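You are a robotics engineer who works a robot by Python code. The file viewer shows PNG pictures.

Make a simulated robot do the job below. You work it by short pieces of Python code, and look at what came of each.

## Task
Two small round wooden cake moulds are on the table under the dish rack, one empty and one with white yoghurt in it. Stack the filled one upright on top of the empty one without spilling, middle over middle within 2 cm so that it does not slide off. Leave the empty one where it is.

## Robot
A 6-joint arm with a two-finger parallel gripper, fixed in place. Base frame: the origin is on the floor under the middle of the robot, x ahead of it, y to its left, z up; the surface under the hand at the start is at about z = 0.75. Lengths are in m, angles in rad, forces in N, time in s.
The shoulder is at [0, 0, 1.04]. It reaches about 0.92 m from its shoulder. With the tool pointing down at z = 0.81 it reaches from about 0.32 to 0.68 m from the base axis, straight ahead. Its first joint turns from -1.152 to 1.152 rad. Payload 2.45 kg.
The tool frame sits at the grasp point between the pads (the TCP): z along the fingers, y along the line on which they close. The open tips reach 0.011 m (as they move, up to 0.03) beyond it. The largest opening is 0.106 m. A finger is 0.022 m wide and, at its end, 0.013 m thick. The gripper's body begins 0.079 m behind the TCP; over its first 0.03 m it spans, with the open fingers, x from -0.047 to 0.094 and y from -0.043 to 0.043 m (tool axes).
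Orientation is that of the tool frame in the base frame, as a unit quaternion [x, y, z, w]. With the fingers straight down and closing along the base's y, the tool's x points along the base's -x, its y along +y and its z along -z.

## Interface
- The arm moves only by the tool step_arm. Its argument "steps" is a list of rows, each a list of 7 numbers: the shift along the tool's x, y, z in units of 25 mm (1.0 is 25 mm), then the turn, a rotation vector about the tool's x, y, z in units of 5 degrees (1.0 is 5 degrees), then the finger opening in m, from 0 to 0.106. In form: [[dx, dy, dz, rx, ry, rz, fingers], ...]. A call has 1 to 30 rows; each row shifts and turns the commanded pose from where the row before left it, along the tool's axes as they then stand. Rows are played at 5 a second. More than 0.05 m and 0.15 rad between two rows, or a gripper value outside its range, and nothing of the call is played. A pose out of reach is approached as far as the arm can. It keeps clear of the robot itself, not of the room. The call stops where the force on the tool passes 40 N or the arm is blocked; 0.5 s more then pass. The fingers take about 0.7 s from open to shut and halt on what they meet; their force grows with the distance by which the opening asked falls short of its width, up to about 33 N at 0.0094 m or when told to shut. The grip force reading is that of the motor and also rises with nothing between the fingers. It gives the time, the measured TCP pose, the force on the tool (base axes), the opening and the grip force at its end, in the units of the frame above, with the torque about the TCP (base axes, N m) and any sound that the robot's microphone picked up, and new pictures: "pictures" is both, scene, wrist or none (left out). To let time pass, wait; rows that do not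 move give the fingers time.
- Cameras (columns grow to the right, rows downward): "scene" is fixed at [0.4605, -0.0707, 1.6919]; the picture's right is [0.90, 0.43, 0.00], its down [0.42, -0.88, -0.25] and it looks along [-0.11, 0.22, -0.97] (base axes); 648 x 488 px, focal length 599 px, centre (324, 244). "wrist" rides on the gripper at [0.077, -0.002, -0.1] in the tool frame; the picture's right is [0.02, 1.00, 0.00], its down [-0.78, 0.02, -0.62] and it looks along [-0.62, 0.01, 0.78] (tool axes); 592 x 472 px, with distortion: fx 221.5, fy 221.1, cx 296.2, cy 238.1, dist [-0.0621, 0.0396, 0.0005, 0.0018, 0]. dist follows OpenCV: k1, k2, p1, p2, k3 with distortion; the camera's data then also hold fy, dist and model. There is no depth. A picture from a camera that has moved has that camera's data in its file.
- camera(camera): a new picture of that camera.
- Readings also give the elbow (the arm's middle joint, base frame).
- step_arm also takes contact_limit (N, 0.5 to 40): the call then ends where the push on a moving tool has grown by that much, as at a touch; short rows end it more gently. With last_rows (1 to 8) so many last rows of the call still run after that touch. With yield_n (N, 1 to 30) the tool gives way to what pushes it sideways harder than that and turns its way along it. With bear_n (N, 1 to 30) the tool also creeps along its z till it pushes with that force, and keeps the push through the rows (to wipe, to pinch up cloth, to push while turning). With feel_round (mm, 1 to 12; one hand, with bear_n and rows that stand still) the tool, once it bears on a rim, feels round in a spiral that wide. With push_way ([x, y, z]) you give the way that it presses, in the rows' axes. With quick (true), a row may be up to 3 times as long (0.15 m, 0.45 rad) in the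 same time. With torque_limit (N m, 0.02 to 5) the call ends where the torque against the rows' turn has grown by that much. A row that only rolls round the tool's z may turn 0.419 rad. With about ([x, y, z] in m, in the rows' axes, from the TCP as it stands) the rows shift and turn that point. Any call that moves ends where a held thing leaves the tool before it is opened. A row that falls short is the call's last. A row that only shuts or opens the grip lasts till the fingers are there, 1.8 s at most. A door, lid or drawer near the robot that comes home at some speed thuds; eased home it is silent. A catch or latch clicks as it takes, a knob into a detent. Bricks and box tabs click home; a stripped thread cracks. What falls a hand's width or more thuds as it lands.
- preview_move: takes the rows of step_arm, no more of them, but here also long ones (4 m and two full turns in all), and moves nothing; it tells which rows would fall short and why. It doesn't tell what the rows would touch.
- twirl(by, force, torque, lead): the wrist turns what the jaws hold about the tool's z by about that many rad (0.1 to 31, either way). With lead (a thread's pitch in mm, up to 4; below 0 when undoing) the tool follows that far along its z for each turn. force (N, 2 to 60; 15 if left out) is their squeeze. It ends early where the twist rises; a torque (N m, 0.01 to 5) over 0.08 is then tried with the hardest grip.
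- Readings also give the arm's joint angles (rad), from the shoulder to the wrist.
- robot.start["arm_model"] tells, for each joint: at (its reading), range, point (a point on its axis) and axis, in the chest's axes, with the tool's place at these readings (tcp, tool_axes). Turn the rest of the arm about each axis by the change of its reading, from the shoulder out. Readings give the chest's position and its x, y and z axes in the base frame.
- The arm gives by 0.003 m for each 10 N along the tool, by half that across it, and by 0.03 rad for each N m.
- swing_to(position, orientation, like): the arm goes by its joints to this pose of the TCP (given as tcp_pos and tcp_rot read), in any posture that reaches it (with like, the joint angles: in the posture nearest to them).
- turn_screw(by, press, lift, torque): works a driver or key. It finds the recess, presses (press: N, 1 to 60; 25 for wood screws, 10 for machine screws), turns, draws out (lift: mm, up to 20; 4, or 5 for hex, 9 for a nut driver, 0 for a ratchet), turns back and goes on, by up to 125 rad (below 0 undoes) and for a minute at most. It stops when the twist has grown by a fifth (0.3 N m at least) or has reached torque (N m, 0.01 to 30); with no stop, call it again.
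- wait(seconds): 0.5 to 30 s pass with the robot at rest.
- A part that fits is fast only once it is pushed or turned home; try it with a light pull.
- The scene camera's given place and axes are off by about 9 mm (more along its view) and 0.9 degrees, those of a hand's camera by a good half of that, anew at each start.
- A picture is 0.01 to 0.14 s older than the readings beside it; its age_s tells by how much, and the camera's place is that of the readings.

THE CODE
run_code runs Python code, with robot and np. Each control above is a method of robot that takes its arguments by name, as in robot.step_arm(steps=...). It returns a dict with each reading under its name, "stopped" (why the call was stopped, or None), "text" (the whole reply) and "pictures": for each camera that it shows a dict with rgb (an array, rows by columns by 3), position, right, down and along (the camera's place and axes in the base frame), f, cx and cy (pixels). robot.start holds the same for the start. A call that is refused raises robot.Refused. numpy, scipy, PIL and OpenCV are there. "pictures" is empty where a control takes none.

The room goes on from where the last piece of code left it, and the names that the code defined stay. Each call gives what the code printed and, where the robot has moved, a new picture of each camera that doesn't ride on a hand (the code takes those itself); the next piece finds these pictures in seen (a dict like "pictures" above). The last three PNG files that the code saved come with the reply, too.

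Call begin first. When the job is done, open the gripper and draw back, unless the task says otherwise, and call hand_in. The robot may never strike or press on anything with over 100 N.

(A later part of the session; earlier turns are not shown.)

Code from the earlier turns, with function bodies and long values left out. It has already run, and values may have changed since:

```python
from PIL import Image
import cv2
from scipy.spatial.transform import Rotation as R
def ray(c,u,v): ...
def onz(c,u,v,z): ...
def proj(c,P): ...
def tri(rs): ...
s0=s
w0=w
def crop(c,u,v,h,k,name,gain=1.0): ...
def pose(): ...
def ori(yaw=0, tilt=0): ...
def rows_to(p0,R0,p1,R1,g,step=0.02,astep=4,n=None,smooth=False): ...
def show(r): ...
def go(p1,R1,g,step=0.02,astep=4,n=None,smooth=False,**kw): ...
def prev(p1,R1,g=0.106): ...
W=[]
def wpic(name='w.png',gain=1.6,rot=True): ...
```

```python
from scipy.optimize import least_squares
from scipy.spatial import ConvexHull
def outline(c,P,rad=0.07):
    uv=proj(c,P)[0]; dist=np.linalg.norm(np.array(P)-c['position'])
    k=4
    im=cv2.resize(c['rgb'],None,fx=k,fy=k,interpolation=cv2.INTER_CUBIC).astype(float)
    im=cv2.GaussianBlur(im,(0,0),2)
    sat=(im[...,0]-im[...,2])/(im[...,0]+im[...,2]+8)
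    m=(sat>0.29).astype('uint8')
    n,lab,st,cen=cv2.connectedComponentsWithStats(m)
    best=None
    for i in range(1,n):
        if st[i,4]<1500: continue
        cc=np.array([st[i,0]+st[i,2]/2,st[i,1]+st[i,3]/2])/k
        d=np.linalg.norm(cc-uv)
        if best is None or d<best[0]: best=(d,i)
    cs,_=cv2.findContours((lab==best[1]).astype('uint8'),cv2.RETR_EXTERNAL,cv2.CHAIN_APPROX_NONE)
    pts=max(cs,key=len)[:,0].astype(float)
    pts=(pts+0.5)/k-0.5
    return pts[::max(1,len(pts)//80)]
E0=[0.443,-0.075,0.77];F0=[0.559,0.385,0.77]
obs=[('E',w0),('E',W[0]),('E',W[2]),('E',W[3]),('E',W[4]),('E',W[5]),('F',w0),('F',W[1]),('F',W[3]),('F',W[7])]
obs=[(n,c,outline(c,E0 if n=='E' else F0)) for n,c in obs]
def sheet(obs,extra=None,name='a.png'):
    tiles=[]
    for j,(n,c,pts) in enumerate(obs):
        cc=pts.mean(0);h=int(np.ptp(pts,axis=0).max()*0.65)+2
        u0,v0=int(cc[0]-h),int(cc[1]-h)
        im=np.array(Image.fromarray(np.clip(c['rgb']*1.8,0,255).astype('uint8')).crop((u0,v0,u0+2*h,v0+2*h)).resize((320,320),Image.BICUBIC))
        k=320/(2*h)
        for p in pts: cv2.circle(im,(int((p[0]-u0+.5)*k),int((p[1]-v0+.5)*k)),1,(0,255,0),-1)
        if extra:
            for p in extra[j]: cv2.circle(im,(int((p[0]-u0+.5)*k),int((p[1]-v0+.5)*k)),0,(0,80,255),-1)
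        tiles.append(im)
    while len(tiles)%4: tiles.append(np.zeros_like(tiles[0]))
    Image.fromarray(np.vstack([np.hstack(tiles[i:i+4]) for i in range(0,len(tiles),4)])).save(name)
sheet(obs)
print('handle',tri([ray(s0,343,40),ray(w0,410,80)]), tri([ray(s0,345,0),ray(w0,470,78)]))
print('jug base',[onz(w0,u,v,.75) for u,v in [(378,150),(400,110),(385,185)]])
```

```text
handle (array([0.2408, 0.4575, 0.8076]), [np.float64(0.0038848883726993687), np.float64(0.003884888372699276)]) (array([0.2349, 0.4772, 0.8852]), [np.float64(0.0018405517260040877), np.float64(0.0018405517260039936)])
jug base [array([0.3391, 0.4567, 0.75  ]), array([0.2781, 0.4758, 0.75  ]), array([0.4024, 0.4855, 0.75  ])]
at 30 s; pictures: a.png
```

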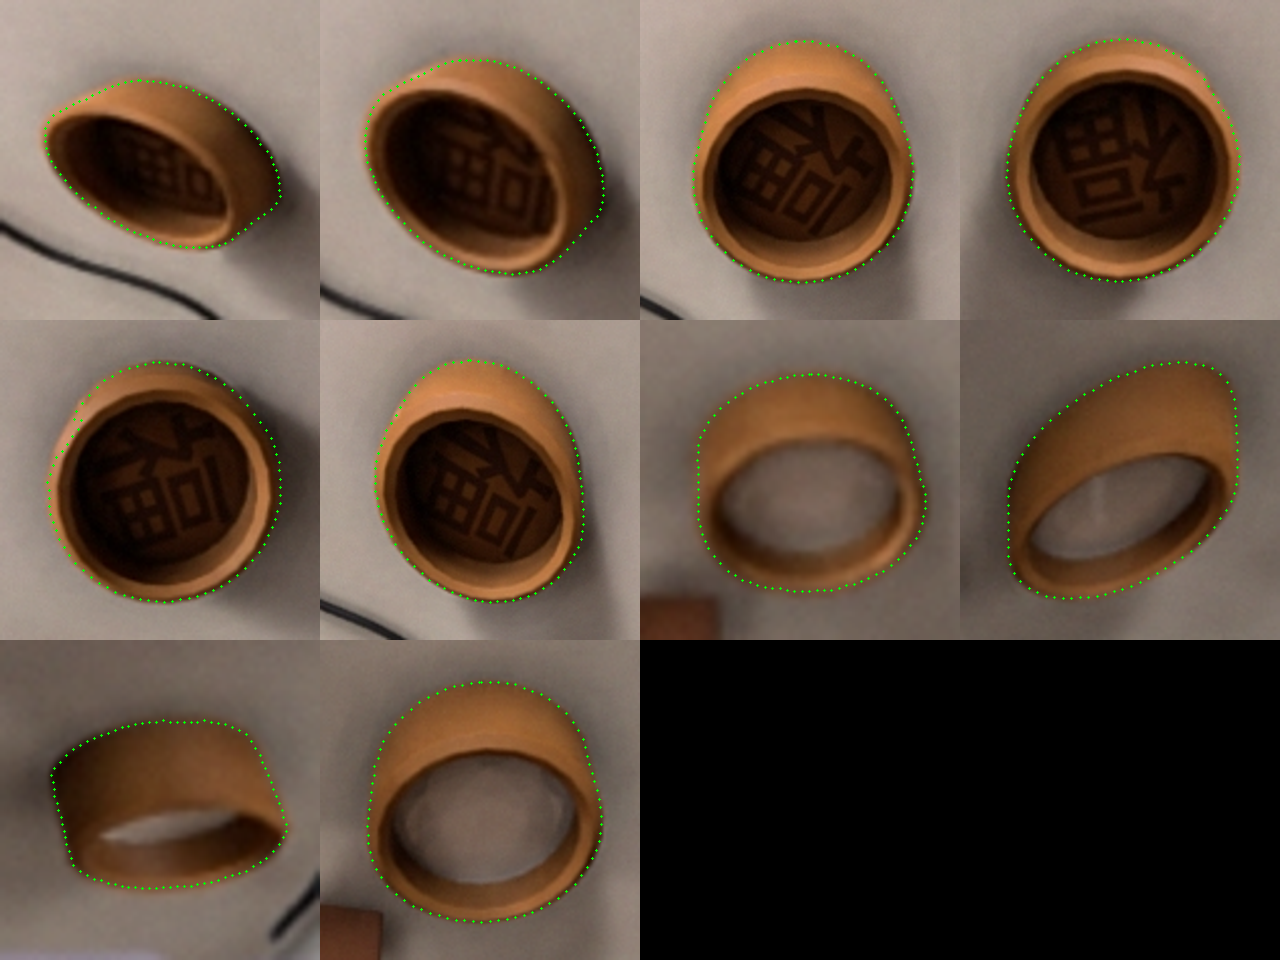

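```python
def fix(c,e):
    M=np.stack([c['right'],c['down'],c['along']],1)
    U,_,Vt=np.linalg.svd(M);M=U@Vt
    M2=M@R.from_rotvec(e[3:6]).as_matrix()
    d=dict(c);d['position']=np.array(c['position'])+M@e[:3];d['right'],d['down'],d['along']=M2.T
    return d
th=np.linspace(0,2*np.pi,90,endpoint=False)
def body(x,y,z0,h,rb,rt):
    prof=[(0,rb-0.002),(0.002,rb),(h-0.003,rt),(h,rt-0.003)]
    return np.vstack([np.stack([x+r*np.cos(th),y+r*np.sin(th),np.full_like(th,z0+z)],1) for z,r in prof])
def sd(uv,pts):
    H=ConvexHull(uv);return (pts@H.equations[:,:2].T+H.equations[:,2]).max(1)
def unpack(p):
    return {'E':(p[0],p[1],p[4],p[5],p[6],p[7]),'F':(p[2],p[3],p[4],p[8],p[9],p[10])},p[11:17]
def res(p):
    B,e=unpack(p);out=[]
    for n,c,pts in obs:
        out.append(sd(proj(fix(c,e),body(*B[n])),pts)*0.3)
    out.append(e[:3]/0.004);out.append(e[3:]/0.008)
    return np.concatenate(out)
p0=np.array([.443,-.075,.559,.385,.75,.04,.042,.042,.04,.042,.042,0,0,0,0,0,0])
sol=least_squares(res,p0,x_scale=0.001,loss='soft_l1',f_scale=0.5)
B,ecam=unpack(sol.x);print({k:np.array(v) for k,v in B.items()},ecam)
for n,c,pts in obs: print(n,np.round(np.std(sd(proj(fix(c,ecam),body(*B[n])),pts)),2),end='; ')
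J=sol.jac;print('\nsd',np.sqrt(np.diag(np.linalg.inv(J.T@J))))
sheet(obs,[proj(fix(c,ecam),body(*B[n])) for n,c,_ in obs])
```

```text
{'E': array([ 0.4383, -0.0702,  0.7497,  0.0322,  0.0413,  0.0413]), 'F': array([0.5504, 0.3787, 0.7497, 0.0331, 0.0409, 0.0411])} [-0.002  -0.0016  0.0034  0.0004  0.0023  0.0055]
E 0.41; E 0.82; E 0.42; E 0.29; E 0.91; E 0.92; F 0.31; F 0.37; F 0.25; F 0.27; 
sd [0.0004 0.0005 0.0011 0.0007 0.0015 0.0017 0.0006 0.0004 0.0013 0.0007
 0.0007 0.0007 0.0011 0.0008 0.0023 0.0021 0.0017]
at 30 s; pictures: a.png
```

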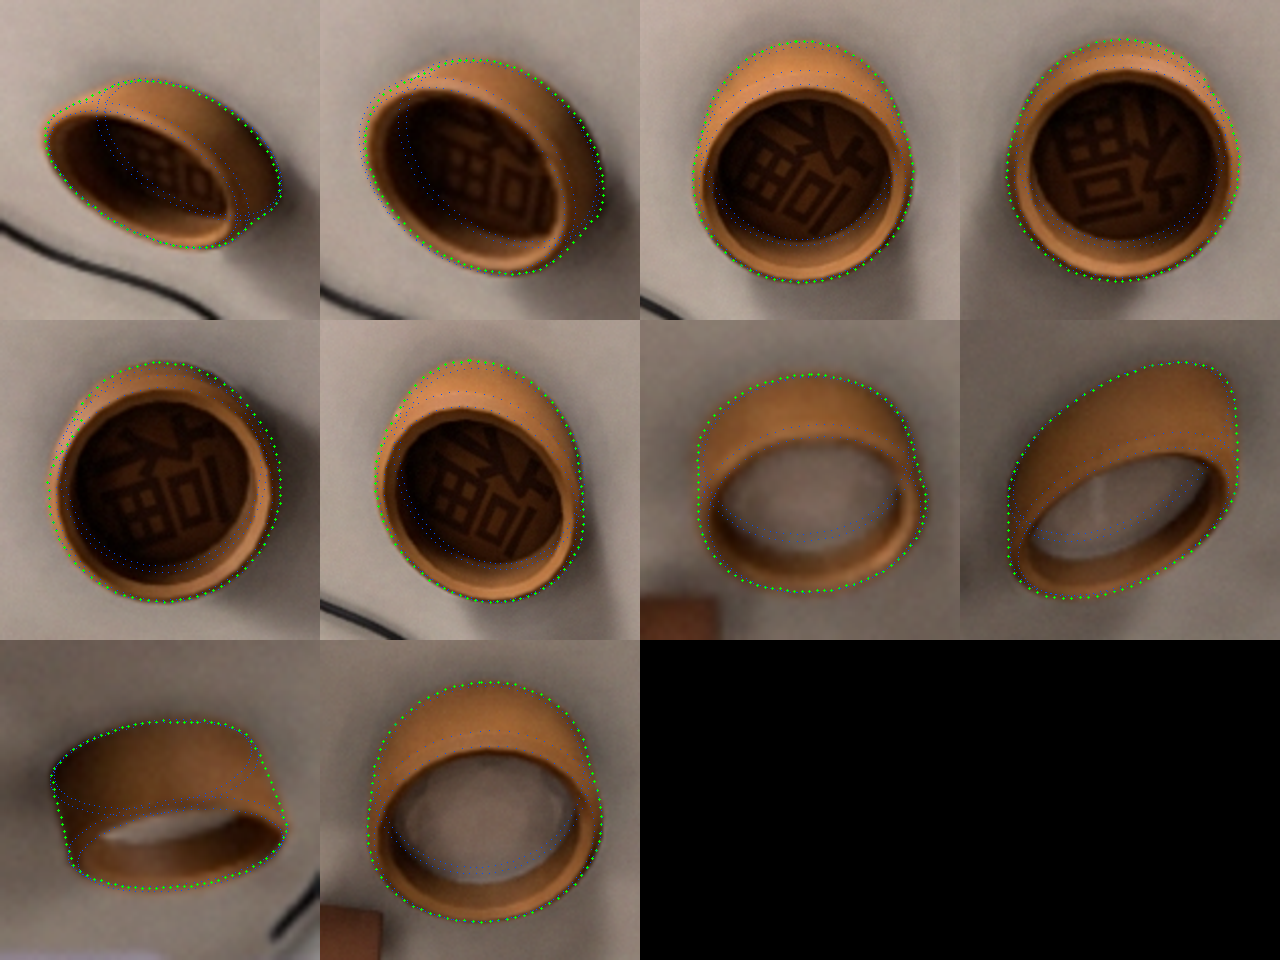

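```python
RG=ori(10,15)
go([0.53,0.375,0.86],RG,0.106,contact_limit=8)
c_open=wpic('w1.png')
show(robot.step_arm(steps=[[0,0,0,0,0,0,0.082]]*3))
c_82=wpic('w2.png')
show(robot.step_arm(steps=[[0,0,0,0,0,0,0.106]]*3))
def cr(c,box,k=6,g=2.2): return np.array(Image.fromarray(np.clip(c['rgb']*g,0,255).astype('uint8')).crop(box).resize(((box[2]-box[0])*k,(box[3]-box[1])*k),Image.BICUBIC))
Image.fromarray(np.vstack([cr(c_open,(160,180,440,290),5),cr(c_82,(160,180,440,290),5)])).save('a.png')
```

```text
t 31.2 p [0.5301 0.3756 0.8583] z-axis [ 0.2529  0.0442 -0.9665] y-axis [-0.1747  0.9846 -0.0007] F [-0.5, -0.6, 0.5] M [0.02, 0.01, 0.02] gap 0.1059 gf 0.1 stop None q [-0.658, 0.932, 0.0, 2.115, -0.124, 1.34, 0.496]
["joints allow a turn about the tool's z of: [2.443, -3.491]"]
wrist pic 8
t 32.2 p [0.5301 0.3756 0.8583] z-axis [ 0.2529  0.0442 -0.9665] y-axis [-0.1747  0.9846 -0.0007] F [-0.3, -0.4, 0.1] M [-0.02, 0.01, 0.02] gap 0.0818 gf 0.0 stop None q [-0.658, 0.932, 0.0, 2.115, -0.124, 1.34, 0.496]
['mean force: [-0.05, 0.25, -0.08]', "joints allow a turn about the tool's z of: [2.443, -3.491]"]
wrist pic 9
t 33.2 p [0.53   0.3756 0.8583] z-axis [ 0.2529  0.0442 -0.9665] y-axis [-0.1747  0.9846 -0.0007] F [-0.3, -0.1, -0.2] M [0.0, -0.02, -0.01] gap 0.1062 gf 0.1 stop None q [-0.658, 0.932, 0.0, 2.115, -0.124, 1.34, 0.496]
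['mean force: [-0.12, -0.01, -0.27]', "joints allow a turn about the tool's z of: [2.443, -3.491]"]
at 33 s; pictures: scene, w1.png, w2.png, a.png
```

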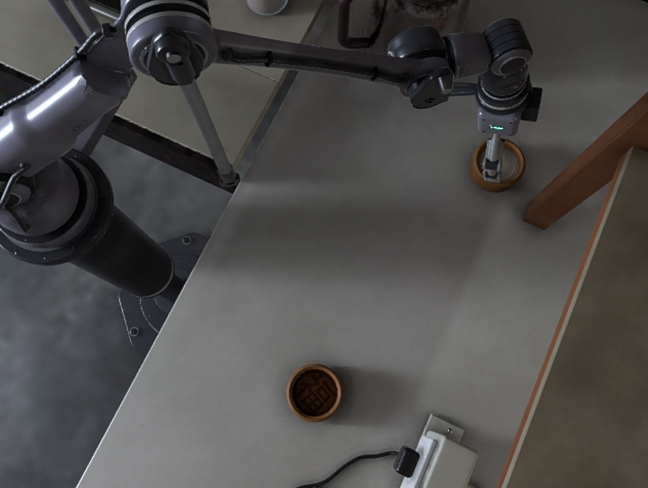

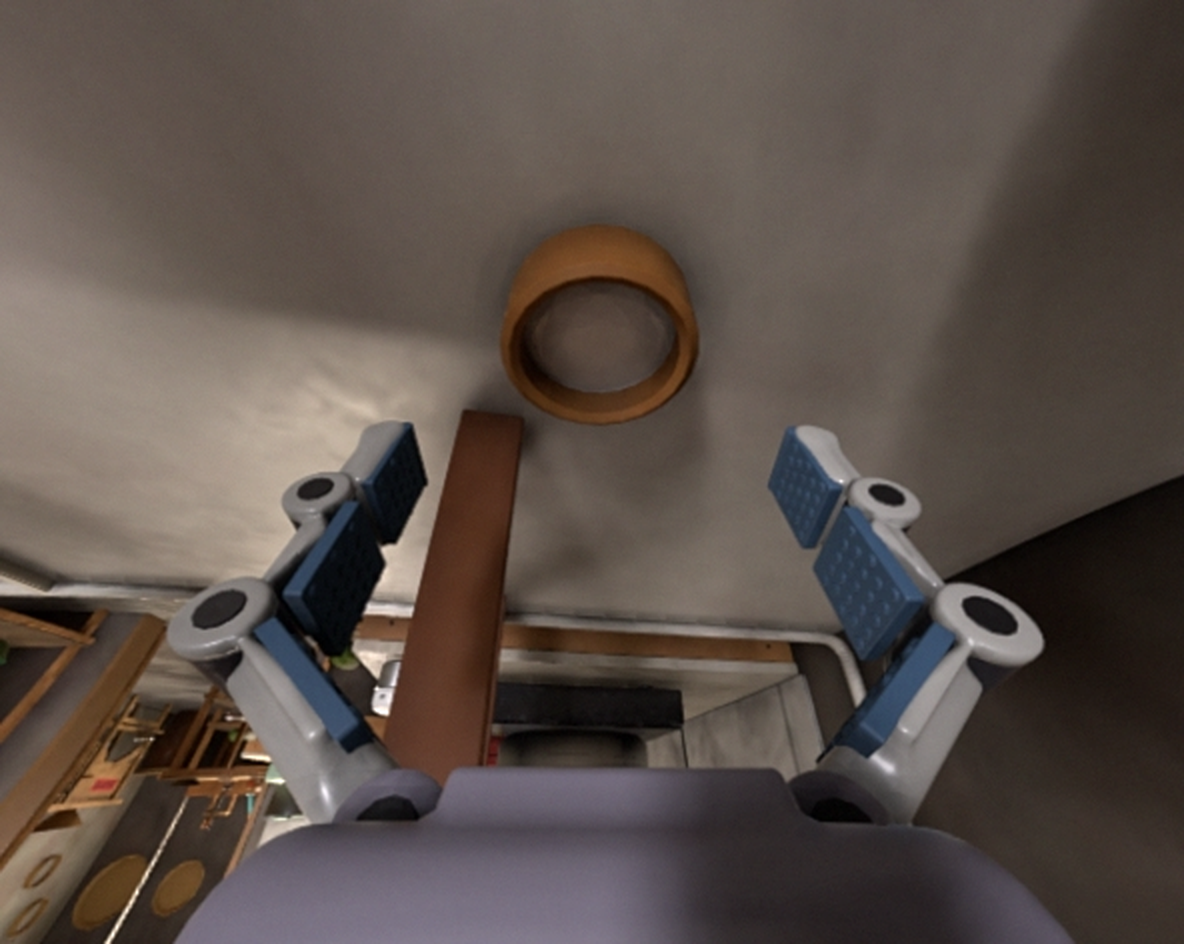

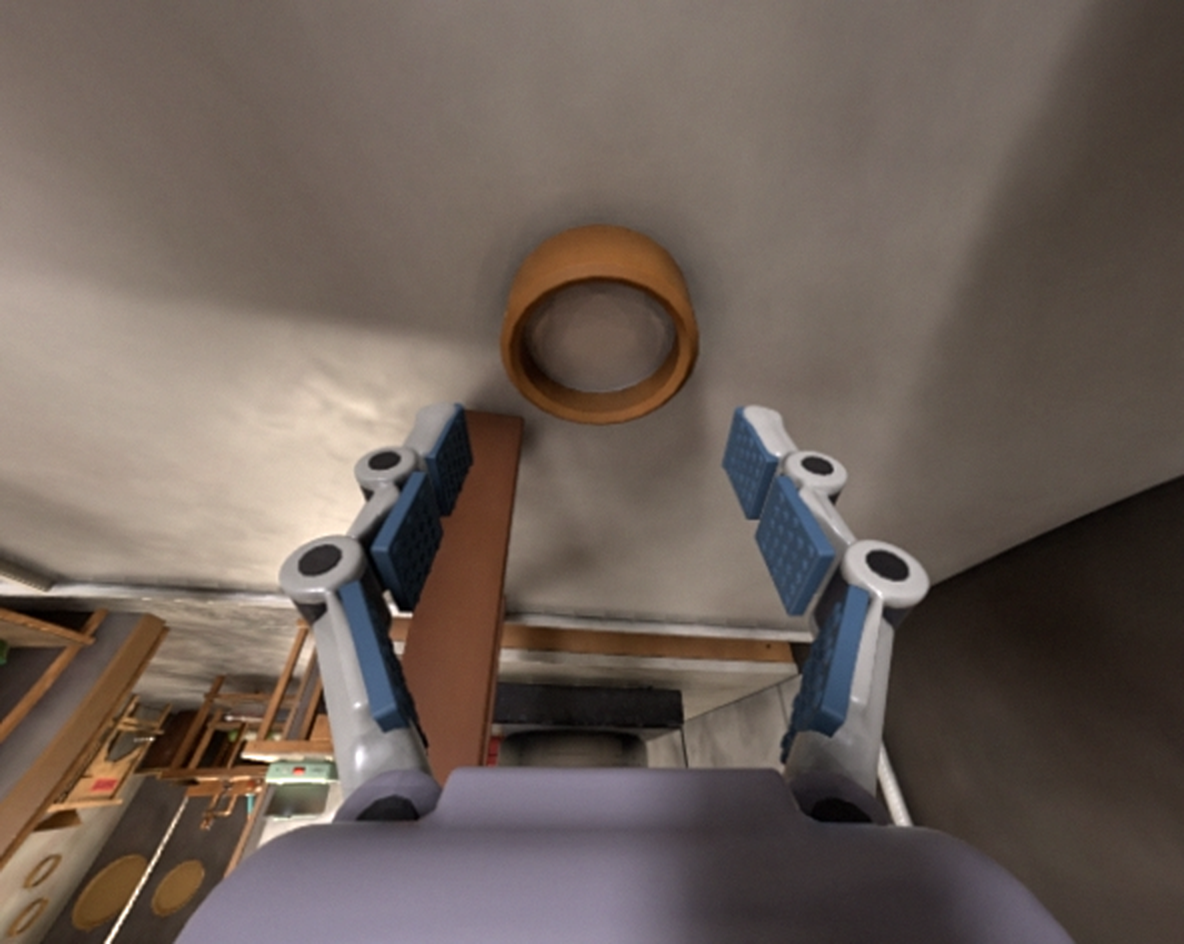

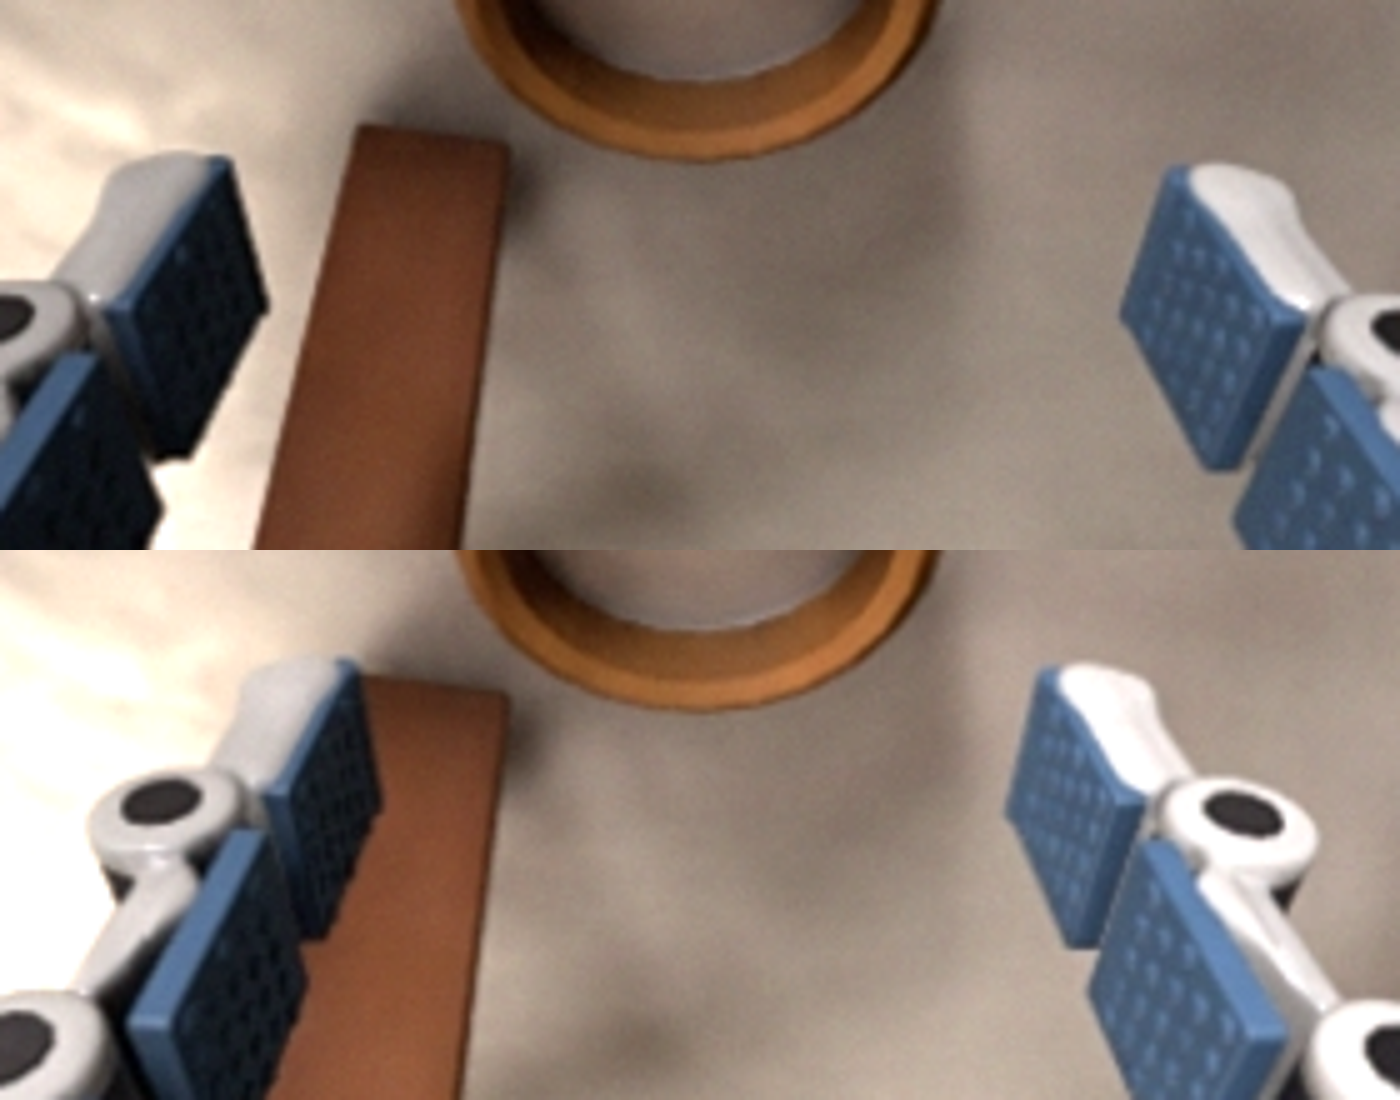

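```python
p,Rr=pose()
def padpt(c,U,V,y,row=0):
    u,v=160+U/5-0.5,180+(V-550*row)/5-0.5
    o,d=ray(fix(c,ecam),u,v)
    o=Rr.inv().apply(o-p);d=Rr.inv().apply(d)
    return o+d*(y-o[1])/d[1]
for U,V,y in [(231,158,-.053),(269,308,-.053),(128,308,-.053),(190,458,-.053),(1168,168,.053),(1119,316,.053),(1278,322,.053),(1204,470,.053)]: print('open',padpt(c_open,U,V,y))
for U,V,y in [(358,662,-.041),(383,805,-.041),(286,795,-.041),(325,938,-.041),(1040,670,.041),(1004,812,.041),(1120,802,.041),(1068,947,.041)]: print('82',padpt(c_82,U,V,y,1))
obs.append(('F',c_open,outline(c_open,F0)))
sol=least_squares(res,sol.x,x_scale=0.001,loss='soft_l1',f_scale=0.5)
B,ecam=unpack(sol.x);print({k:np.array(v) for k,v in B.items()},ecam)
```

```text
open [ 0.011  -0.053   0.0106]
open [-0.0102 -0.053   0.01  ]
open [ 0.0126 -0.053  -0.018 ]
open [-0.0081 -0.053  -0.0171]
open [0.011  0.053  0.0114]
open [-0.0108  0.053   0.0111]
open [ 0.012   0.053  -0.0173]
open [-0.0091  0.053  -0.0164]
82 [ 0.0111 -0.041   0.0211]
82 [-0.0099 -0.041   0.0208]
82 [ 0.013  -0.041  -0.0085]
82 [-0.0068 -0.041  -0.0077]
82 [0.0109 0.041  0.0221]
82 [-0.0109  0.041   0.0224]
82 [ 0.0126  0.041  -0.0073]
82 [-0.0082  0.041  -0.0063]
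{'E': array([ 0.4382, -0.0703,  0.7492,  0.0323,  0.0414,  0.0414]), 'F': array([0.55  , 0.3793, 0.7492, 0.0331, 0.0412, 0.0412])} [-0.0023 -0.0011  0.0031  0.0024  0.0037  0.0055]
at 33 s; pictures: none, as the robot has not moved
```

```python
PG=np.array([0.5473,0.3788,0.780])
print(prev(PG,RG))
go(PG+[0,0,0.035],RG,0.106,step=0.005,contact_limit=5)
c=wpic('w1.png')
obs.append(('F',c,outline(c,F0)))
sol=least_squares(res,sol.x,x_scale=0.001,loss='soft_l1',f_scale=0.5)
B,ecam=unpack(sol.x);print({k:np.array(v) for k,v in B.items()},ecam)
```

```text
every row is in reach
t 35.7 p [0.5485 0.3786 0.8165] z-axis [ 0.2529  0.0442 -0.9665] y-axis [-0.1747  0.9846 -0.0007] F [0.4, -1.2, 1.4] M [0.0, -0.01, -0.03] gap 0.1062 gf 0.0 stop None q [-0.644, 1.061, 0.0, 2.15, -0.12, 1.339, 0.482]
["joints allow a turn about the tool's z of: [2.443, -3.491]"]
wrist pic 10
{'E': array([ 0.4383, -0.0702,  0.7494,  0.0321,  0.0414,  0.0414]), 'F': array([0.5499, 0.3792, 0.7494, 0.0335, 0.0411, 0.0411])} [-0.0023 -0.0014  0.0031  0.0015  0.0038  0.0057]
at 36 s; pictures: scene, w1.png
```

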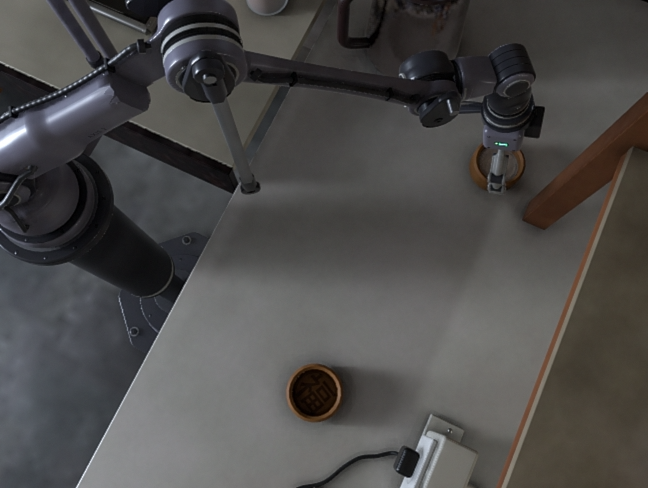

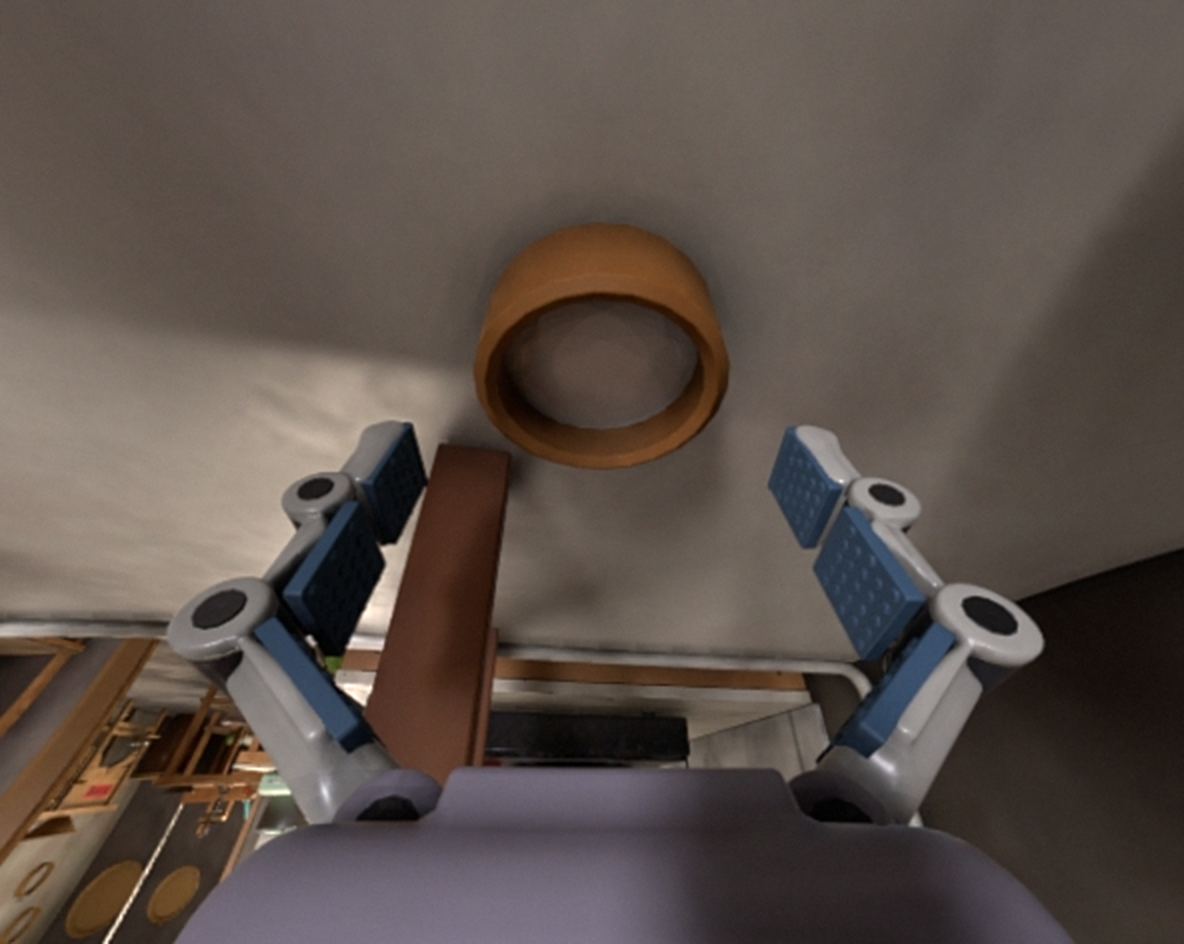

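```python
go(PG,RG,0.106,step=0.004,contact_limit=5)
c=wpic('w1.png')
p,Rr=pose()
print('mould centre in tool',Rr.inv().apply(np.array([B['F'][0],B['F'][1],0.77])-p))
```

```text
t 38.0 p [0.5464 0.3777 0.7801] z-axis [ 0.2548  0.0443 -0.966 ] y-axis [-0.1746  0.9846 -0.0009] F [-0.3, -0.4, -0.5] M [-0.01, -0.01, -0.01] gap 0.1062 gf 0.2 stop None q [-0.646, 1.134, 0.0, 2.218, -0.12, 1.339, 0.483]
["joints allow a turn about the tool's z of: [2.443, -3.491]"]
wrist pic 11
mould centre in tool [-0.001   0.0009  0.0107]
at 38 s; pictures: scene, w1.png
```

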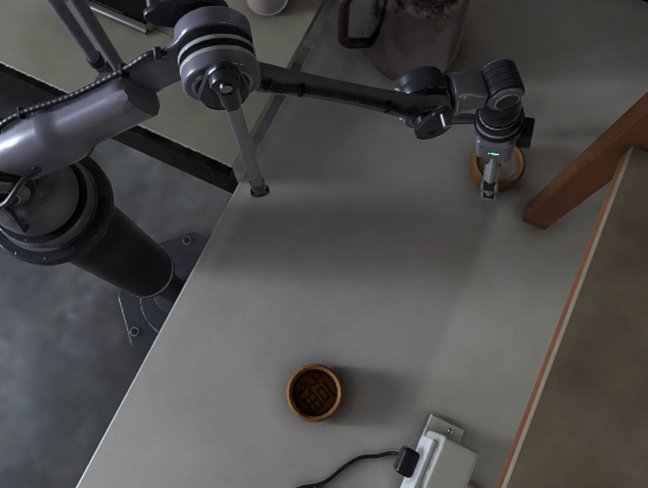

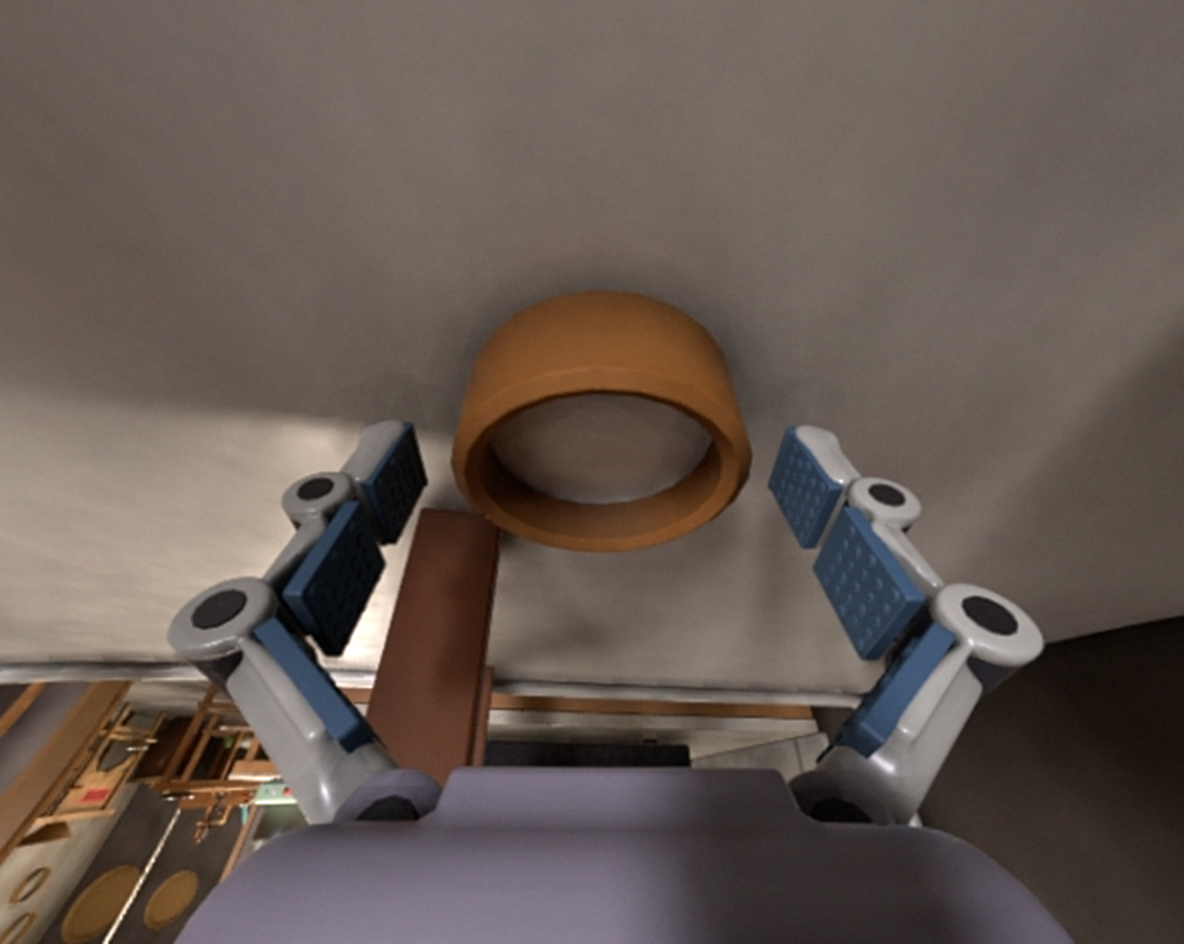

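```python
c_pre=c
G=0.073
gs=[0.100,0.094,0.090,0.086,0.0825,0.079,0.076-0.0002]
gs=[0.100,0.094,0.090,0.0865,0.083,0.0797,0.0764,G,G,G]
show(robot.step_arm(steps=[[0,0,0,0,0,0,g] for g in gs]))
c_grip=wpic('w1.png')
p_grip,R_grip=pose()
```

```text
t 40.6 p [0.5463 0.3778 0.7802] z-axis [ 0.2548  0.0443 -0.966 ] y-axis [-0.1746  0.9846 -0.0009] F [0.8, -0.5, 0.4] M [0.01, 0.0, 0.01] gap 0.0823 gf 32.1 stop None q [-0.646, 1.133, 0.0, 2.218, -0.12, 1.339, 0.483]
['mean force: [0.03, 0.14, 0.22]', "joints allow a turn about the tool's z of: [2.443, -3.491]"]
wrist pic 12
at 41 s; pictures: scene, w1.png
```

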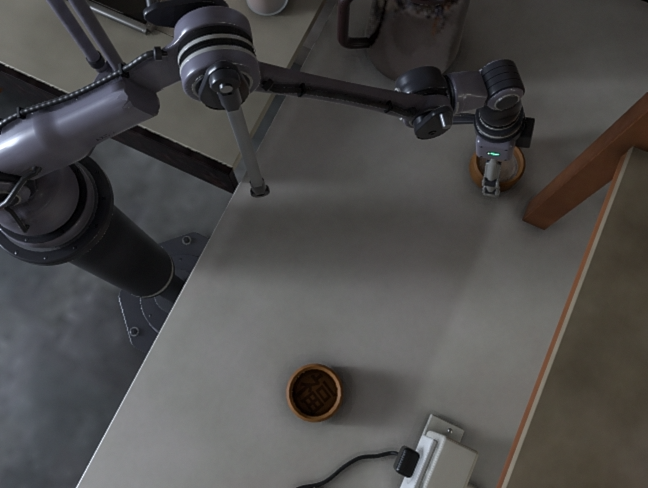

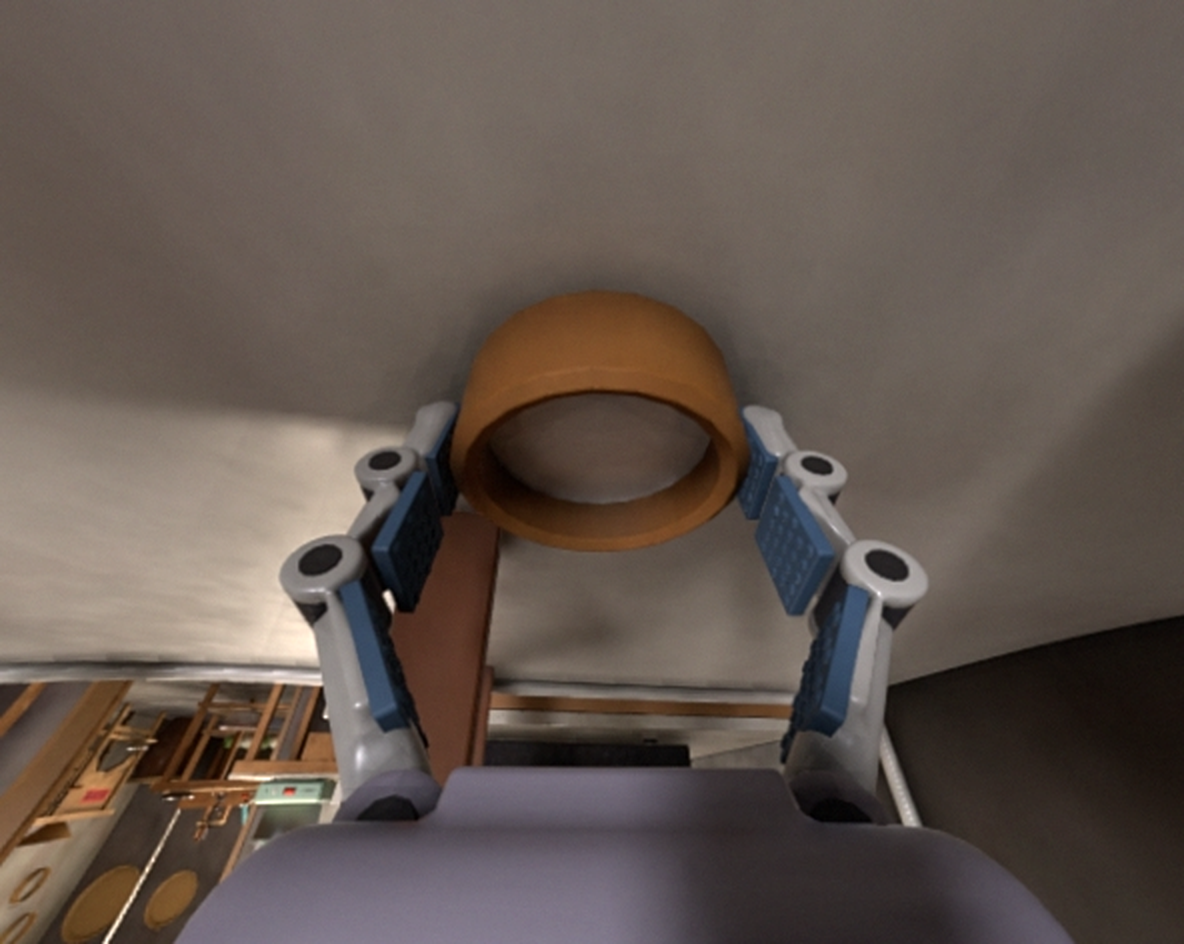

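```python
go(p_grip+[-0.004,-0.002,0.03],R_grip,G,n=12,smooth=True)
show(robot.wait(seconds=1))
c=wpic('w1.png')
o1=outline(c_grip,[0.55,0.379,0.77]);o2=outline(c,[0.546,0.377,0.80])
print(o1.min(0),o1.max(0),o2.min(0),o2.max(0))
```

```text
t 43.1 p [0.5435 0.375  0.8106] z-axis [ 0.2529  0.0442 -0.9665] y-axis [-0.1747  0.9846 -0.0007] F [0.2, -0.6, -1.5] M [-0.02, 0.04, 0.0] gap 0.0823 gf 32.0 stop None q [-0.646, 1.058, 0.0, 2.18, -0.12, 1.339, 0.483]
["joints allow a turn about the tool's z of: [2.443, -3.491]"]
t 44.1 p [0.5435 0.375  0.8103] z-axis [ 0.2529  0.0442 -0.9665] y-axis [-0.1747  0.9846 -0.0007] F [-0.3, 0.0, -1.4] M [-0.02, 0.02, -0.02] gap 0.0823 gf 31.8 stop None q [-0.646, 1.058, 0.0, 2.18, -0.12, 1.339, 0.483]
['mean force: [0.12, -0.19, -0.68]']
wrist pic 13
[196.125 145.125] [390.625 386.375] [198.125 144.625] [394.125 386.125]
at 44 s; pictures: scene, w1.png
```

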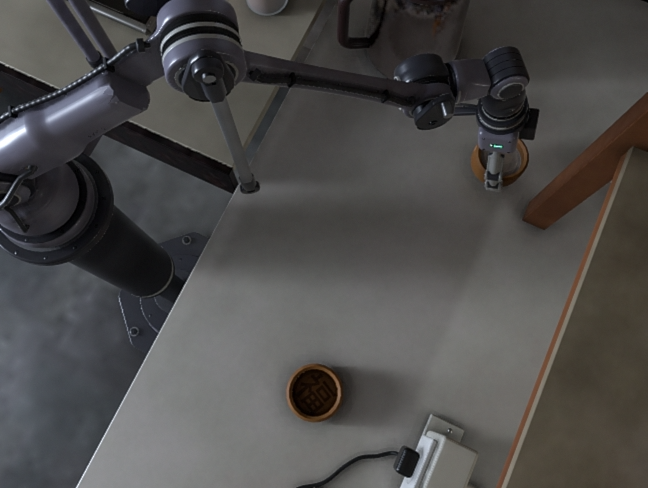

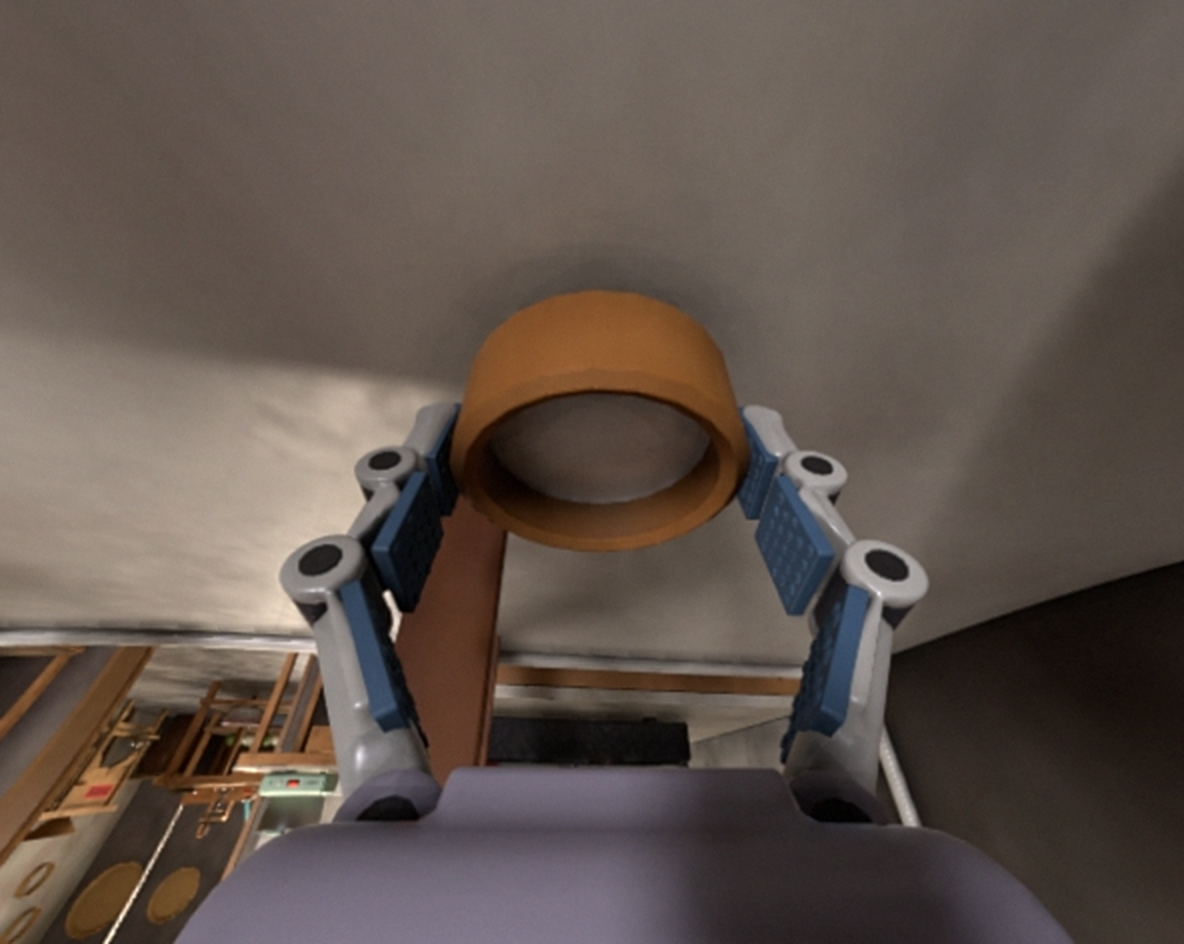

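```python
off_tool=R_grip.inv().apply(np.array([B['F'][0],B['F'][1],B['F'][2]])-p_grip); off_tool[1]=0
print(off_tool)
PE=np.array([B['E'][0],B['E'][1],B['E'][2]+0.033])-R_grip.apply(off_tool); print(PE)
print(prev(PE+[0,0,0.04],R_grip,G))
go([0.50,0.32,0.853],R_grip,G,n=16,smooth=True)
go([0.465,0.13,0.853],R_grip,G,n=26,smooth=True)
wpic('w1.png')
go(PE+[0,0,0.04],R_grip,G,n=28,smooth=True)
c=wpic('w2.png')
```

```text
[0.0043 0.     0.0308]
[ 0.4345 -0.0709  0.8132]
every row is in reach
t 47.8 p [0.4989 0.3218 0.8522] z-axis [ 0.2529  0.0442 -0.9665] y-axis [-0.1747  0.9846 -0.0007] F [-0.5, 0.4, -1.1] M [0.0, 0.01, 0.01] gap 0.0823 gf 32.1 stop None q [-0.614, 0.792, 0.0, 2.285, -0.113, 1.335, 0.452]
["joints allow a turn about the tool's z of: [2.443, -3.316]"]
t 53.1 p [0.4647 0.1299 0.851 ] z-axis [ 0.2623  0.049  -0.9637] y-axis [-0.1752  0.9845  0.0023] F [-0.4, 1.3, -1.1] M [0.01, 0.0, -0.01] gap 0.0823 gf 32.0 stop None q [-0.284, 0.539, 0.0, 2.541, -0.028, 1.304, 0.112]
["joints allow a turn about the tool's z of: [2.793, -2.967]"]
wrist pic 14
t 58.9 p [ 0.4344 -0.0717  0.8547] z-axis [ 0.2546  0.0463 -0.9659] y-axis [-0.1749  0.9846  0.0011] F [-0.1, 0.4, -0.7] M [0.03, -0.01, 0.03] gap 0.0823 gf 32.0 stop None q [0.215, 0.457, 0.0, 2.602, 0.103, 1.33, -0.401]
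["joints allow a turn about the tool's z of: [3.316, -2.618]"]
wrist pic 15
at 59 s; pictures: scene, w1.png, w2.png
```

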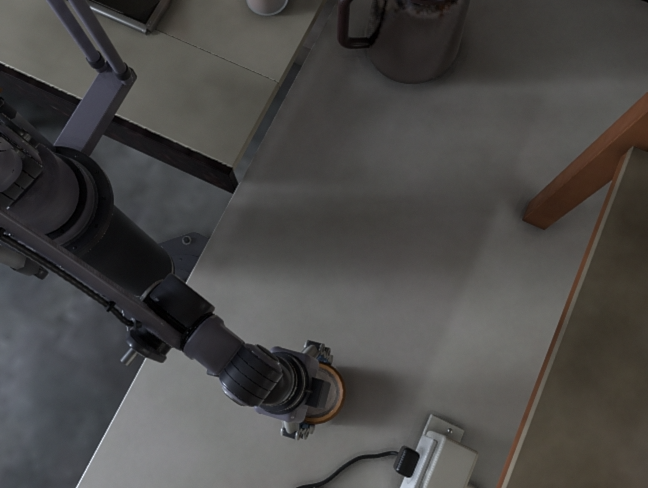

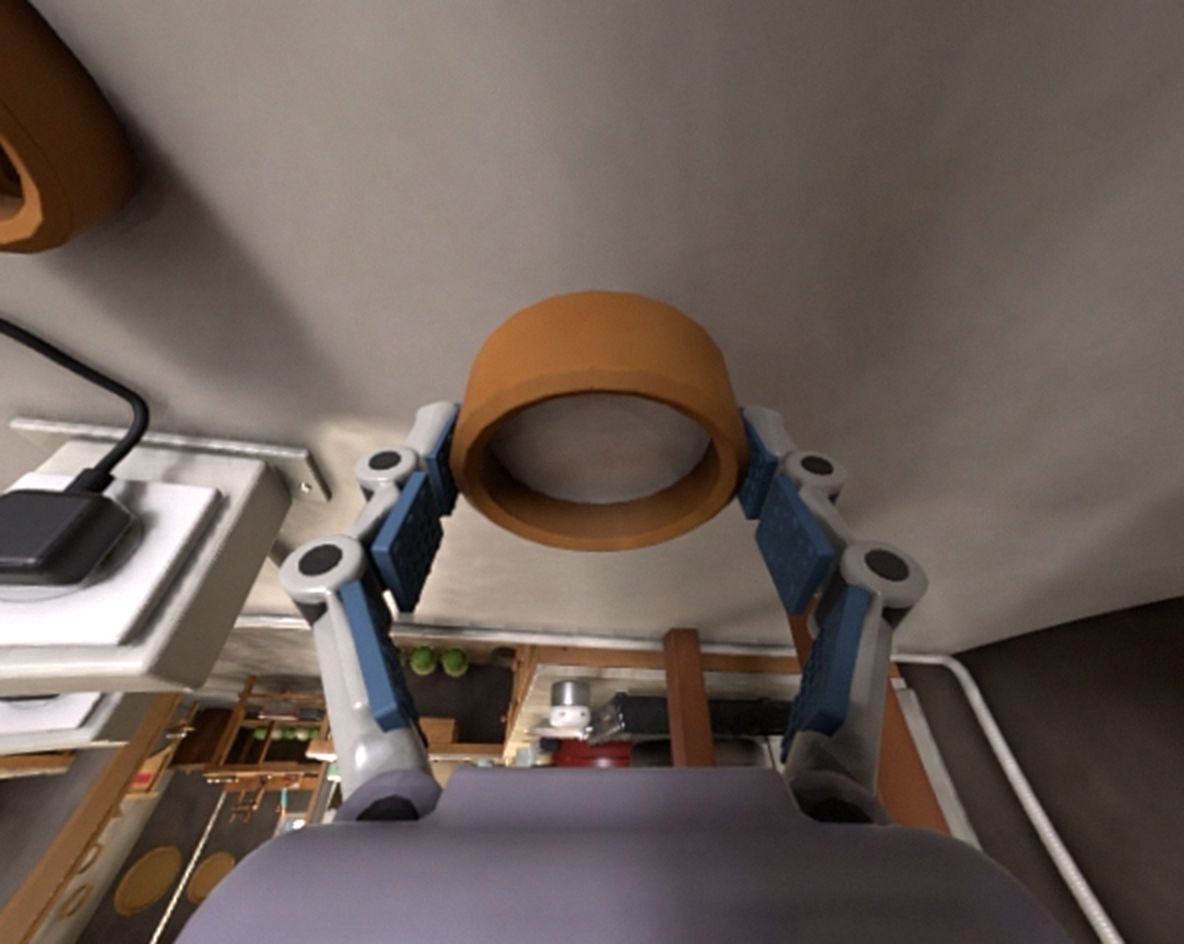

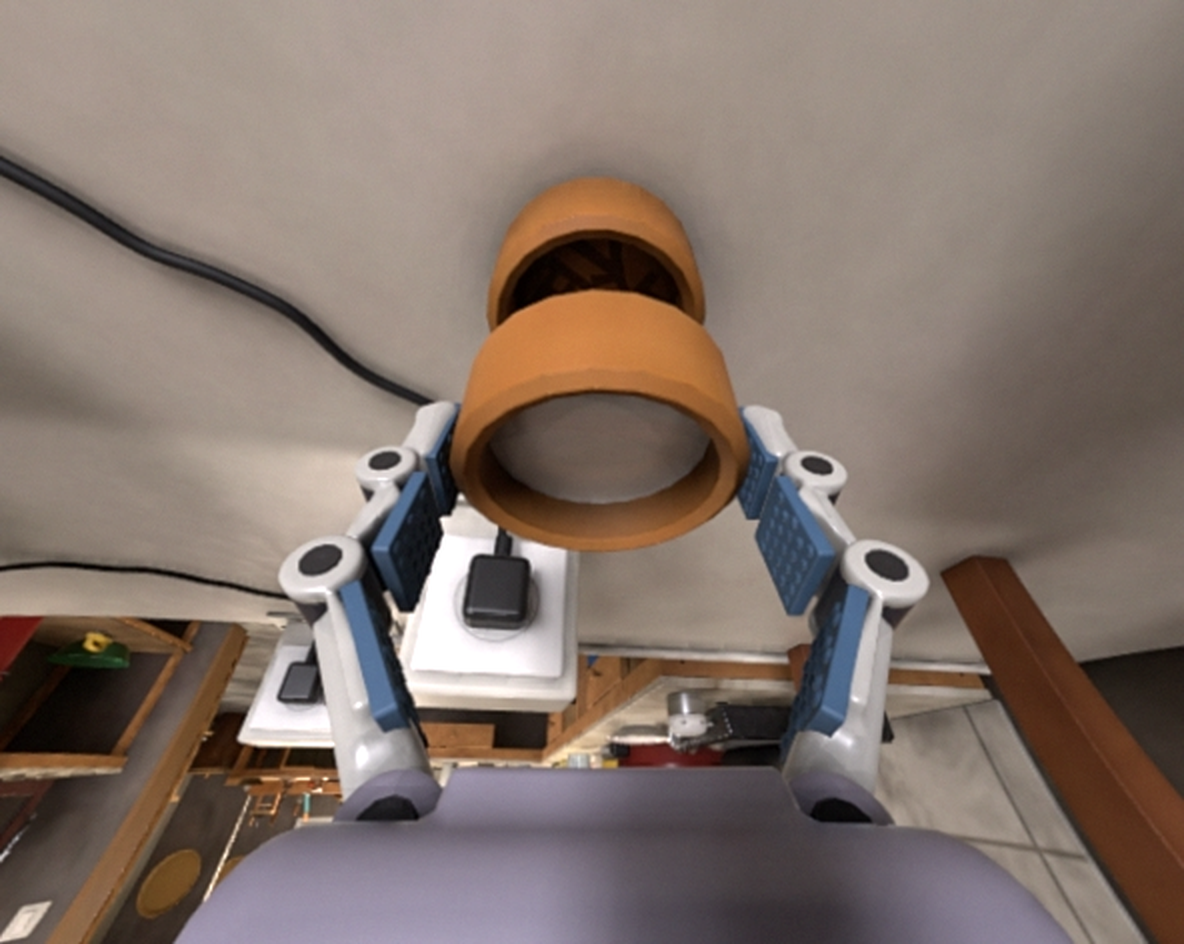

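```python
go(PE+[0,0,0.007],R_grip,G,n=12,smooth=True)
show(robot.wait(seconds=1))
c=wpic('w1.png')
p,Rr=pose()
def edgepts(c):
    k=4
    im=cv2.GaussianBlur(cv2.resize(c['rgb'],None,fx=k,fy=k,interpolation=cv2.INTER_CUBIC).astype(float),(0,0),2)
    sat=(im[...,0]-im[...,2])/(im[...,0]+im[...,2]+8)
    m=(sat>0.33).astype('uint8'); m[300*k:]=0
    n,lab,st,cen=cv2.connectedComponentsWithStats(m)
    cs,_=cv2.findContours((lab==lab[170*k,298*k]).astype('uint8'),cv2.RETR_EXTERNAL,cv2.CHAIN_APPROX_NONE)
    return ((max(cs,key=len)[:,0]+.5)/k-.5)[::8]
pts=edgepts(c); cf=fix(c,ecam)
held=p+Rr.apply(off_tool)
lo=pts[pts[:,1]<150]; hi=pts[(pts[:,1]>176)&(pts[:,1]<225)|(pts[:,1]>262)]
fe=least_squares(lambda q:sd(proj(cf,body(q[0],q[1],B['E'][2],.033,.0412,.0412)),lo),B['E'][:2],x_scale=.001,loss='soft_l1')
ff=least_squares(lambda q:sd(proj(cf,body(q[0],q[1],held[2],.0335,.0412,.0412)),hi),held[:2],x_scale=.001,loss='soft_l1')
print('empty',fe.x,np.std(fe.fun),'held',ff.x,np.std(ff.fun),'predicted',held)
sheet([('x',c,pts)],[np.vstack([proj(cf,body(*fe.x,B['E'][2],.033,.0412,.0412)),proj(cf,body(*ff.x,held[2],.0335,.0412,.0412))])])
```

```text
t 61.5 p [ 0.4358 -0.0707  0.8209] z-axis [ 0.2547  0.0446 -0.966 ] y-axis [-0.1766  0.9843 -0.0011] F [-0.6, -0.6, -1.7] M [0.01, 0.01, -0.04] gap 0.0823 gf 32.1 stop None q [0.211, 0.574, 0.0, 2.723, 0.101, 1.33, -0.398]
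["joints allow a turn about the tool's z of: [3.316, -2.618]"]
t 62.5 p [ 0.4359 -0.0707  0.821 ] z-axis [ 0.2547  0.0446 -0.966 ] y-axis [-0.1766  0.9843 -0.0011] F [0.1, -1.0, -0.2] M [0.0, 0.0, 0.01] gap 0.0823 gf 31.4 stop None q [0.211, 0.572, 0.0, 2.723, 0.101, 1.33, -0.398]
['mean force: [0.31, 0.13, -0.64]']
wrist pic 16
empty [ 0.4369 -0.071 ] 0.3669364460101973 held [ 0.4372 -0.07  ] 0.7754593807614725 predicted [ 0.4397 -0.0701  0.7902]
at 63 s; pictures: scene, w1.png, a.png
```

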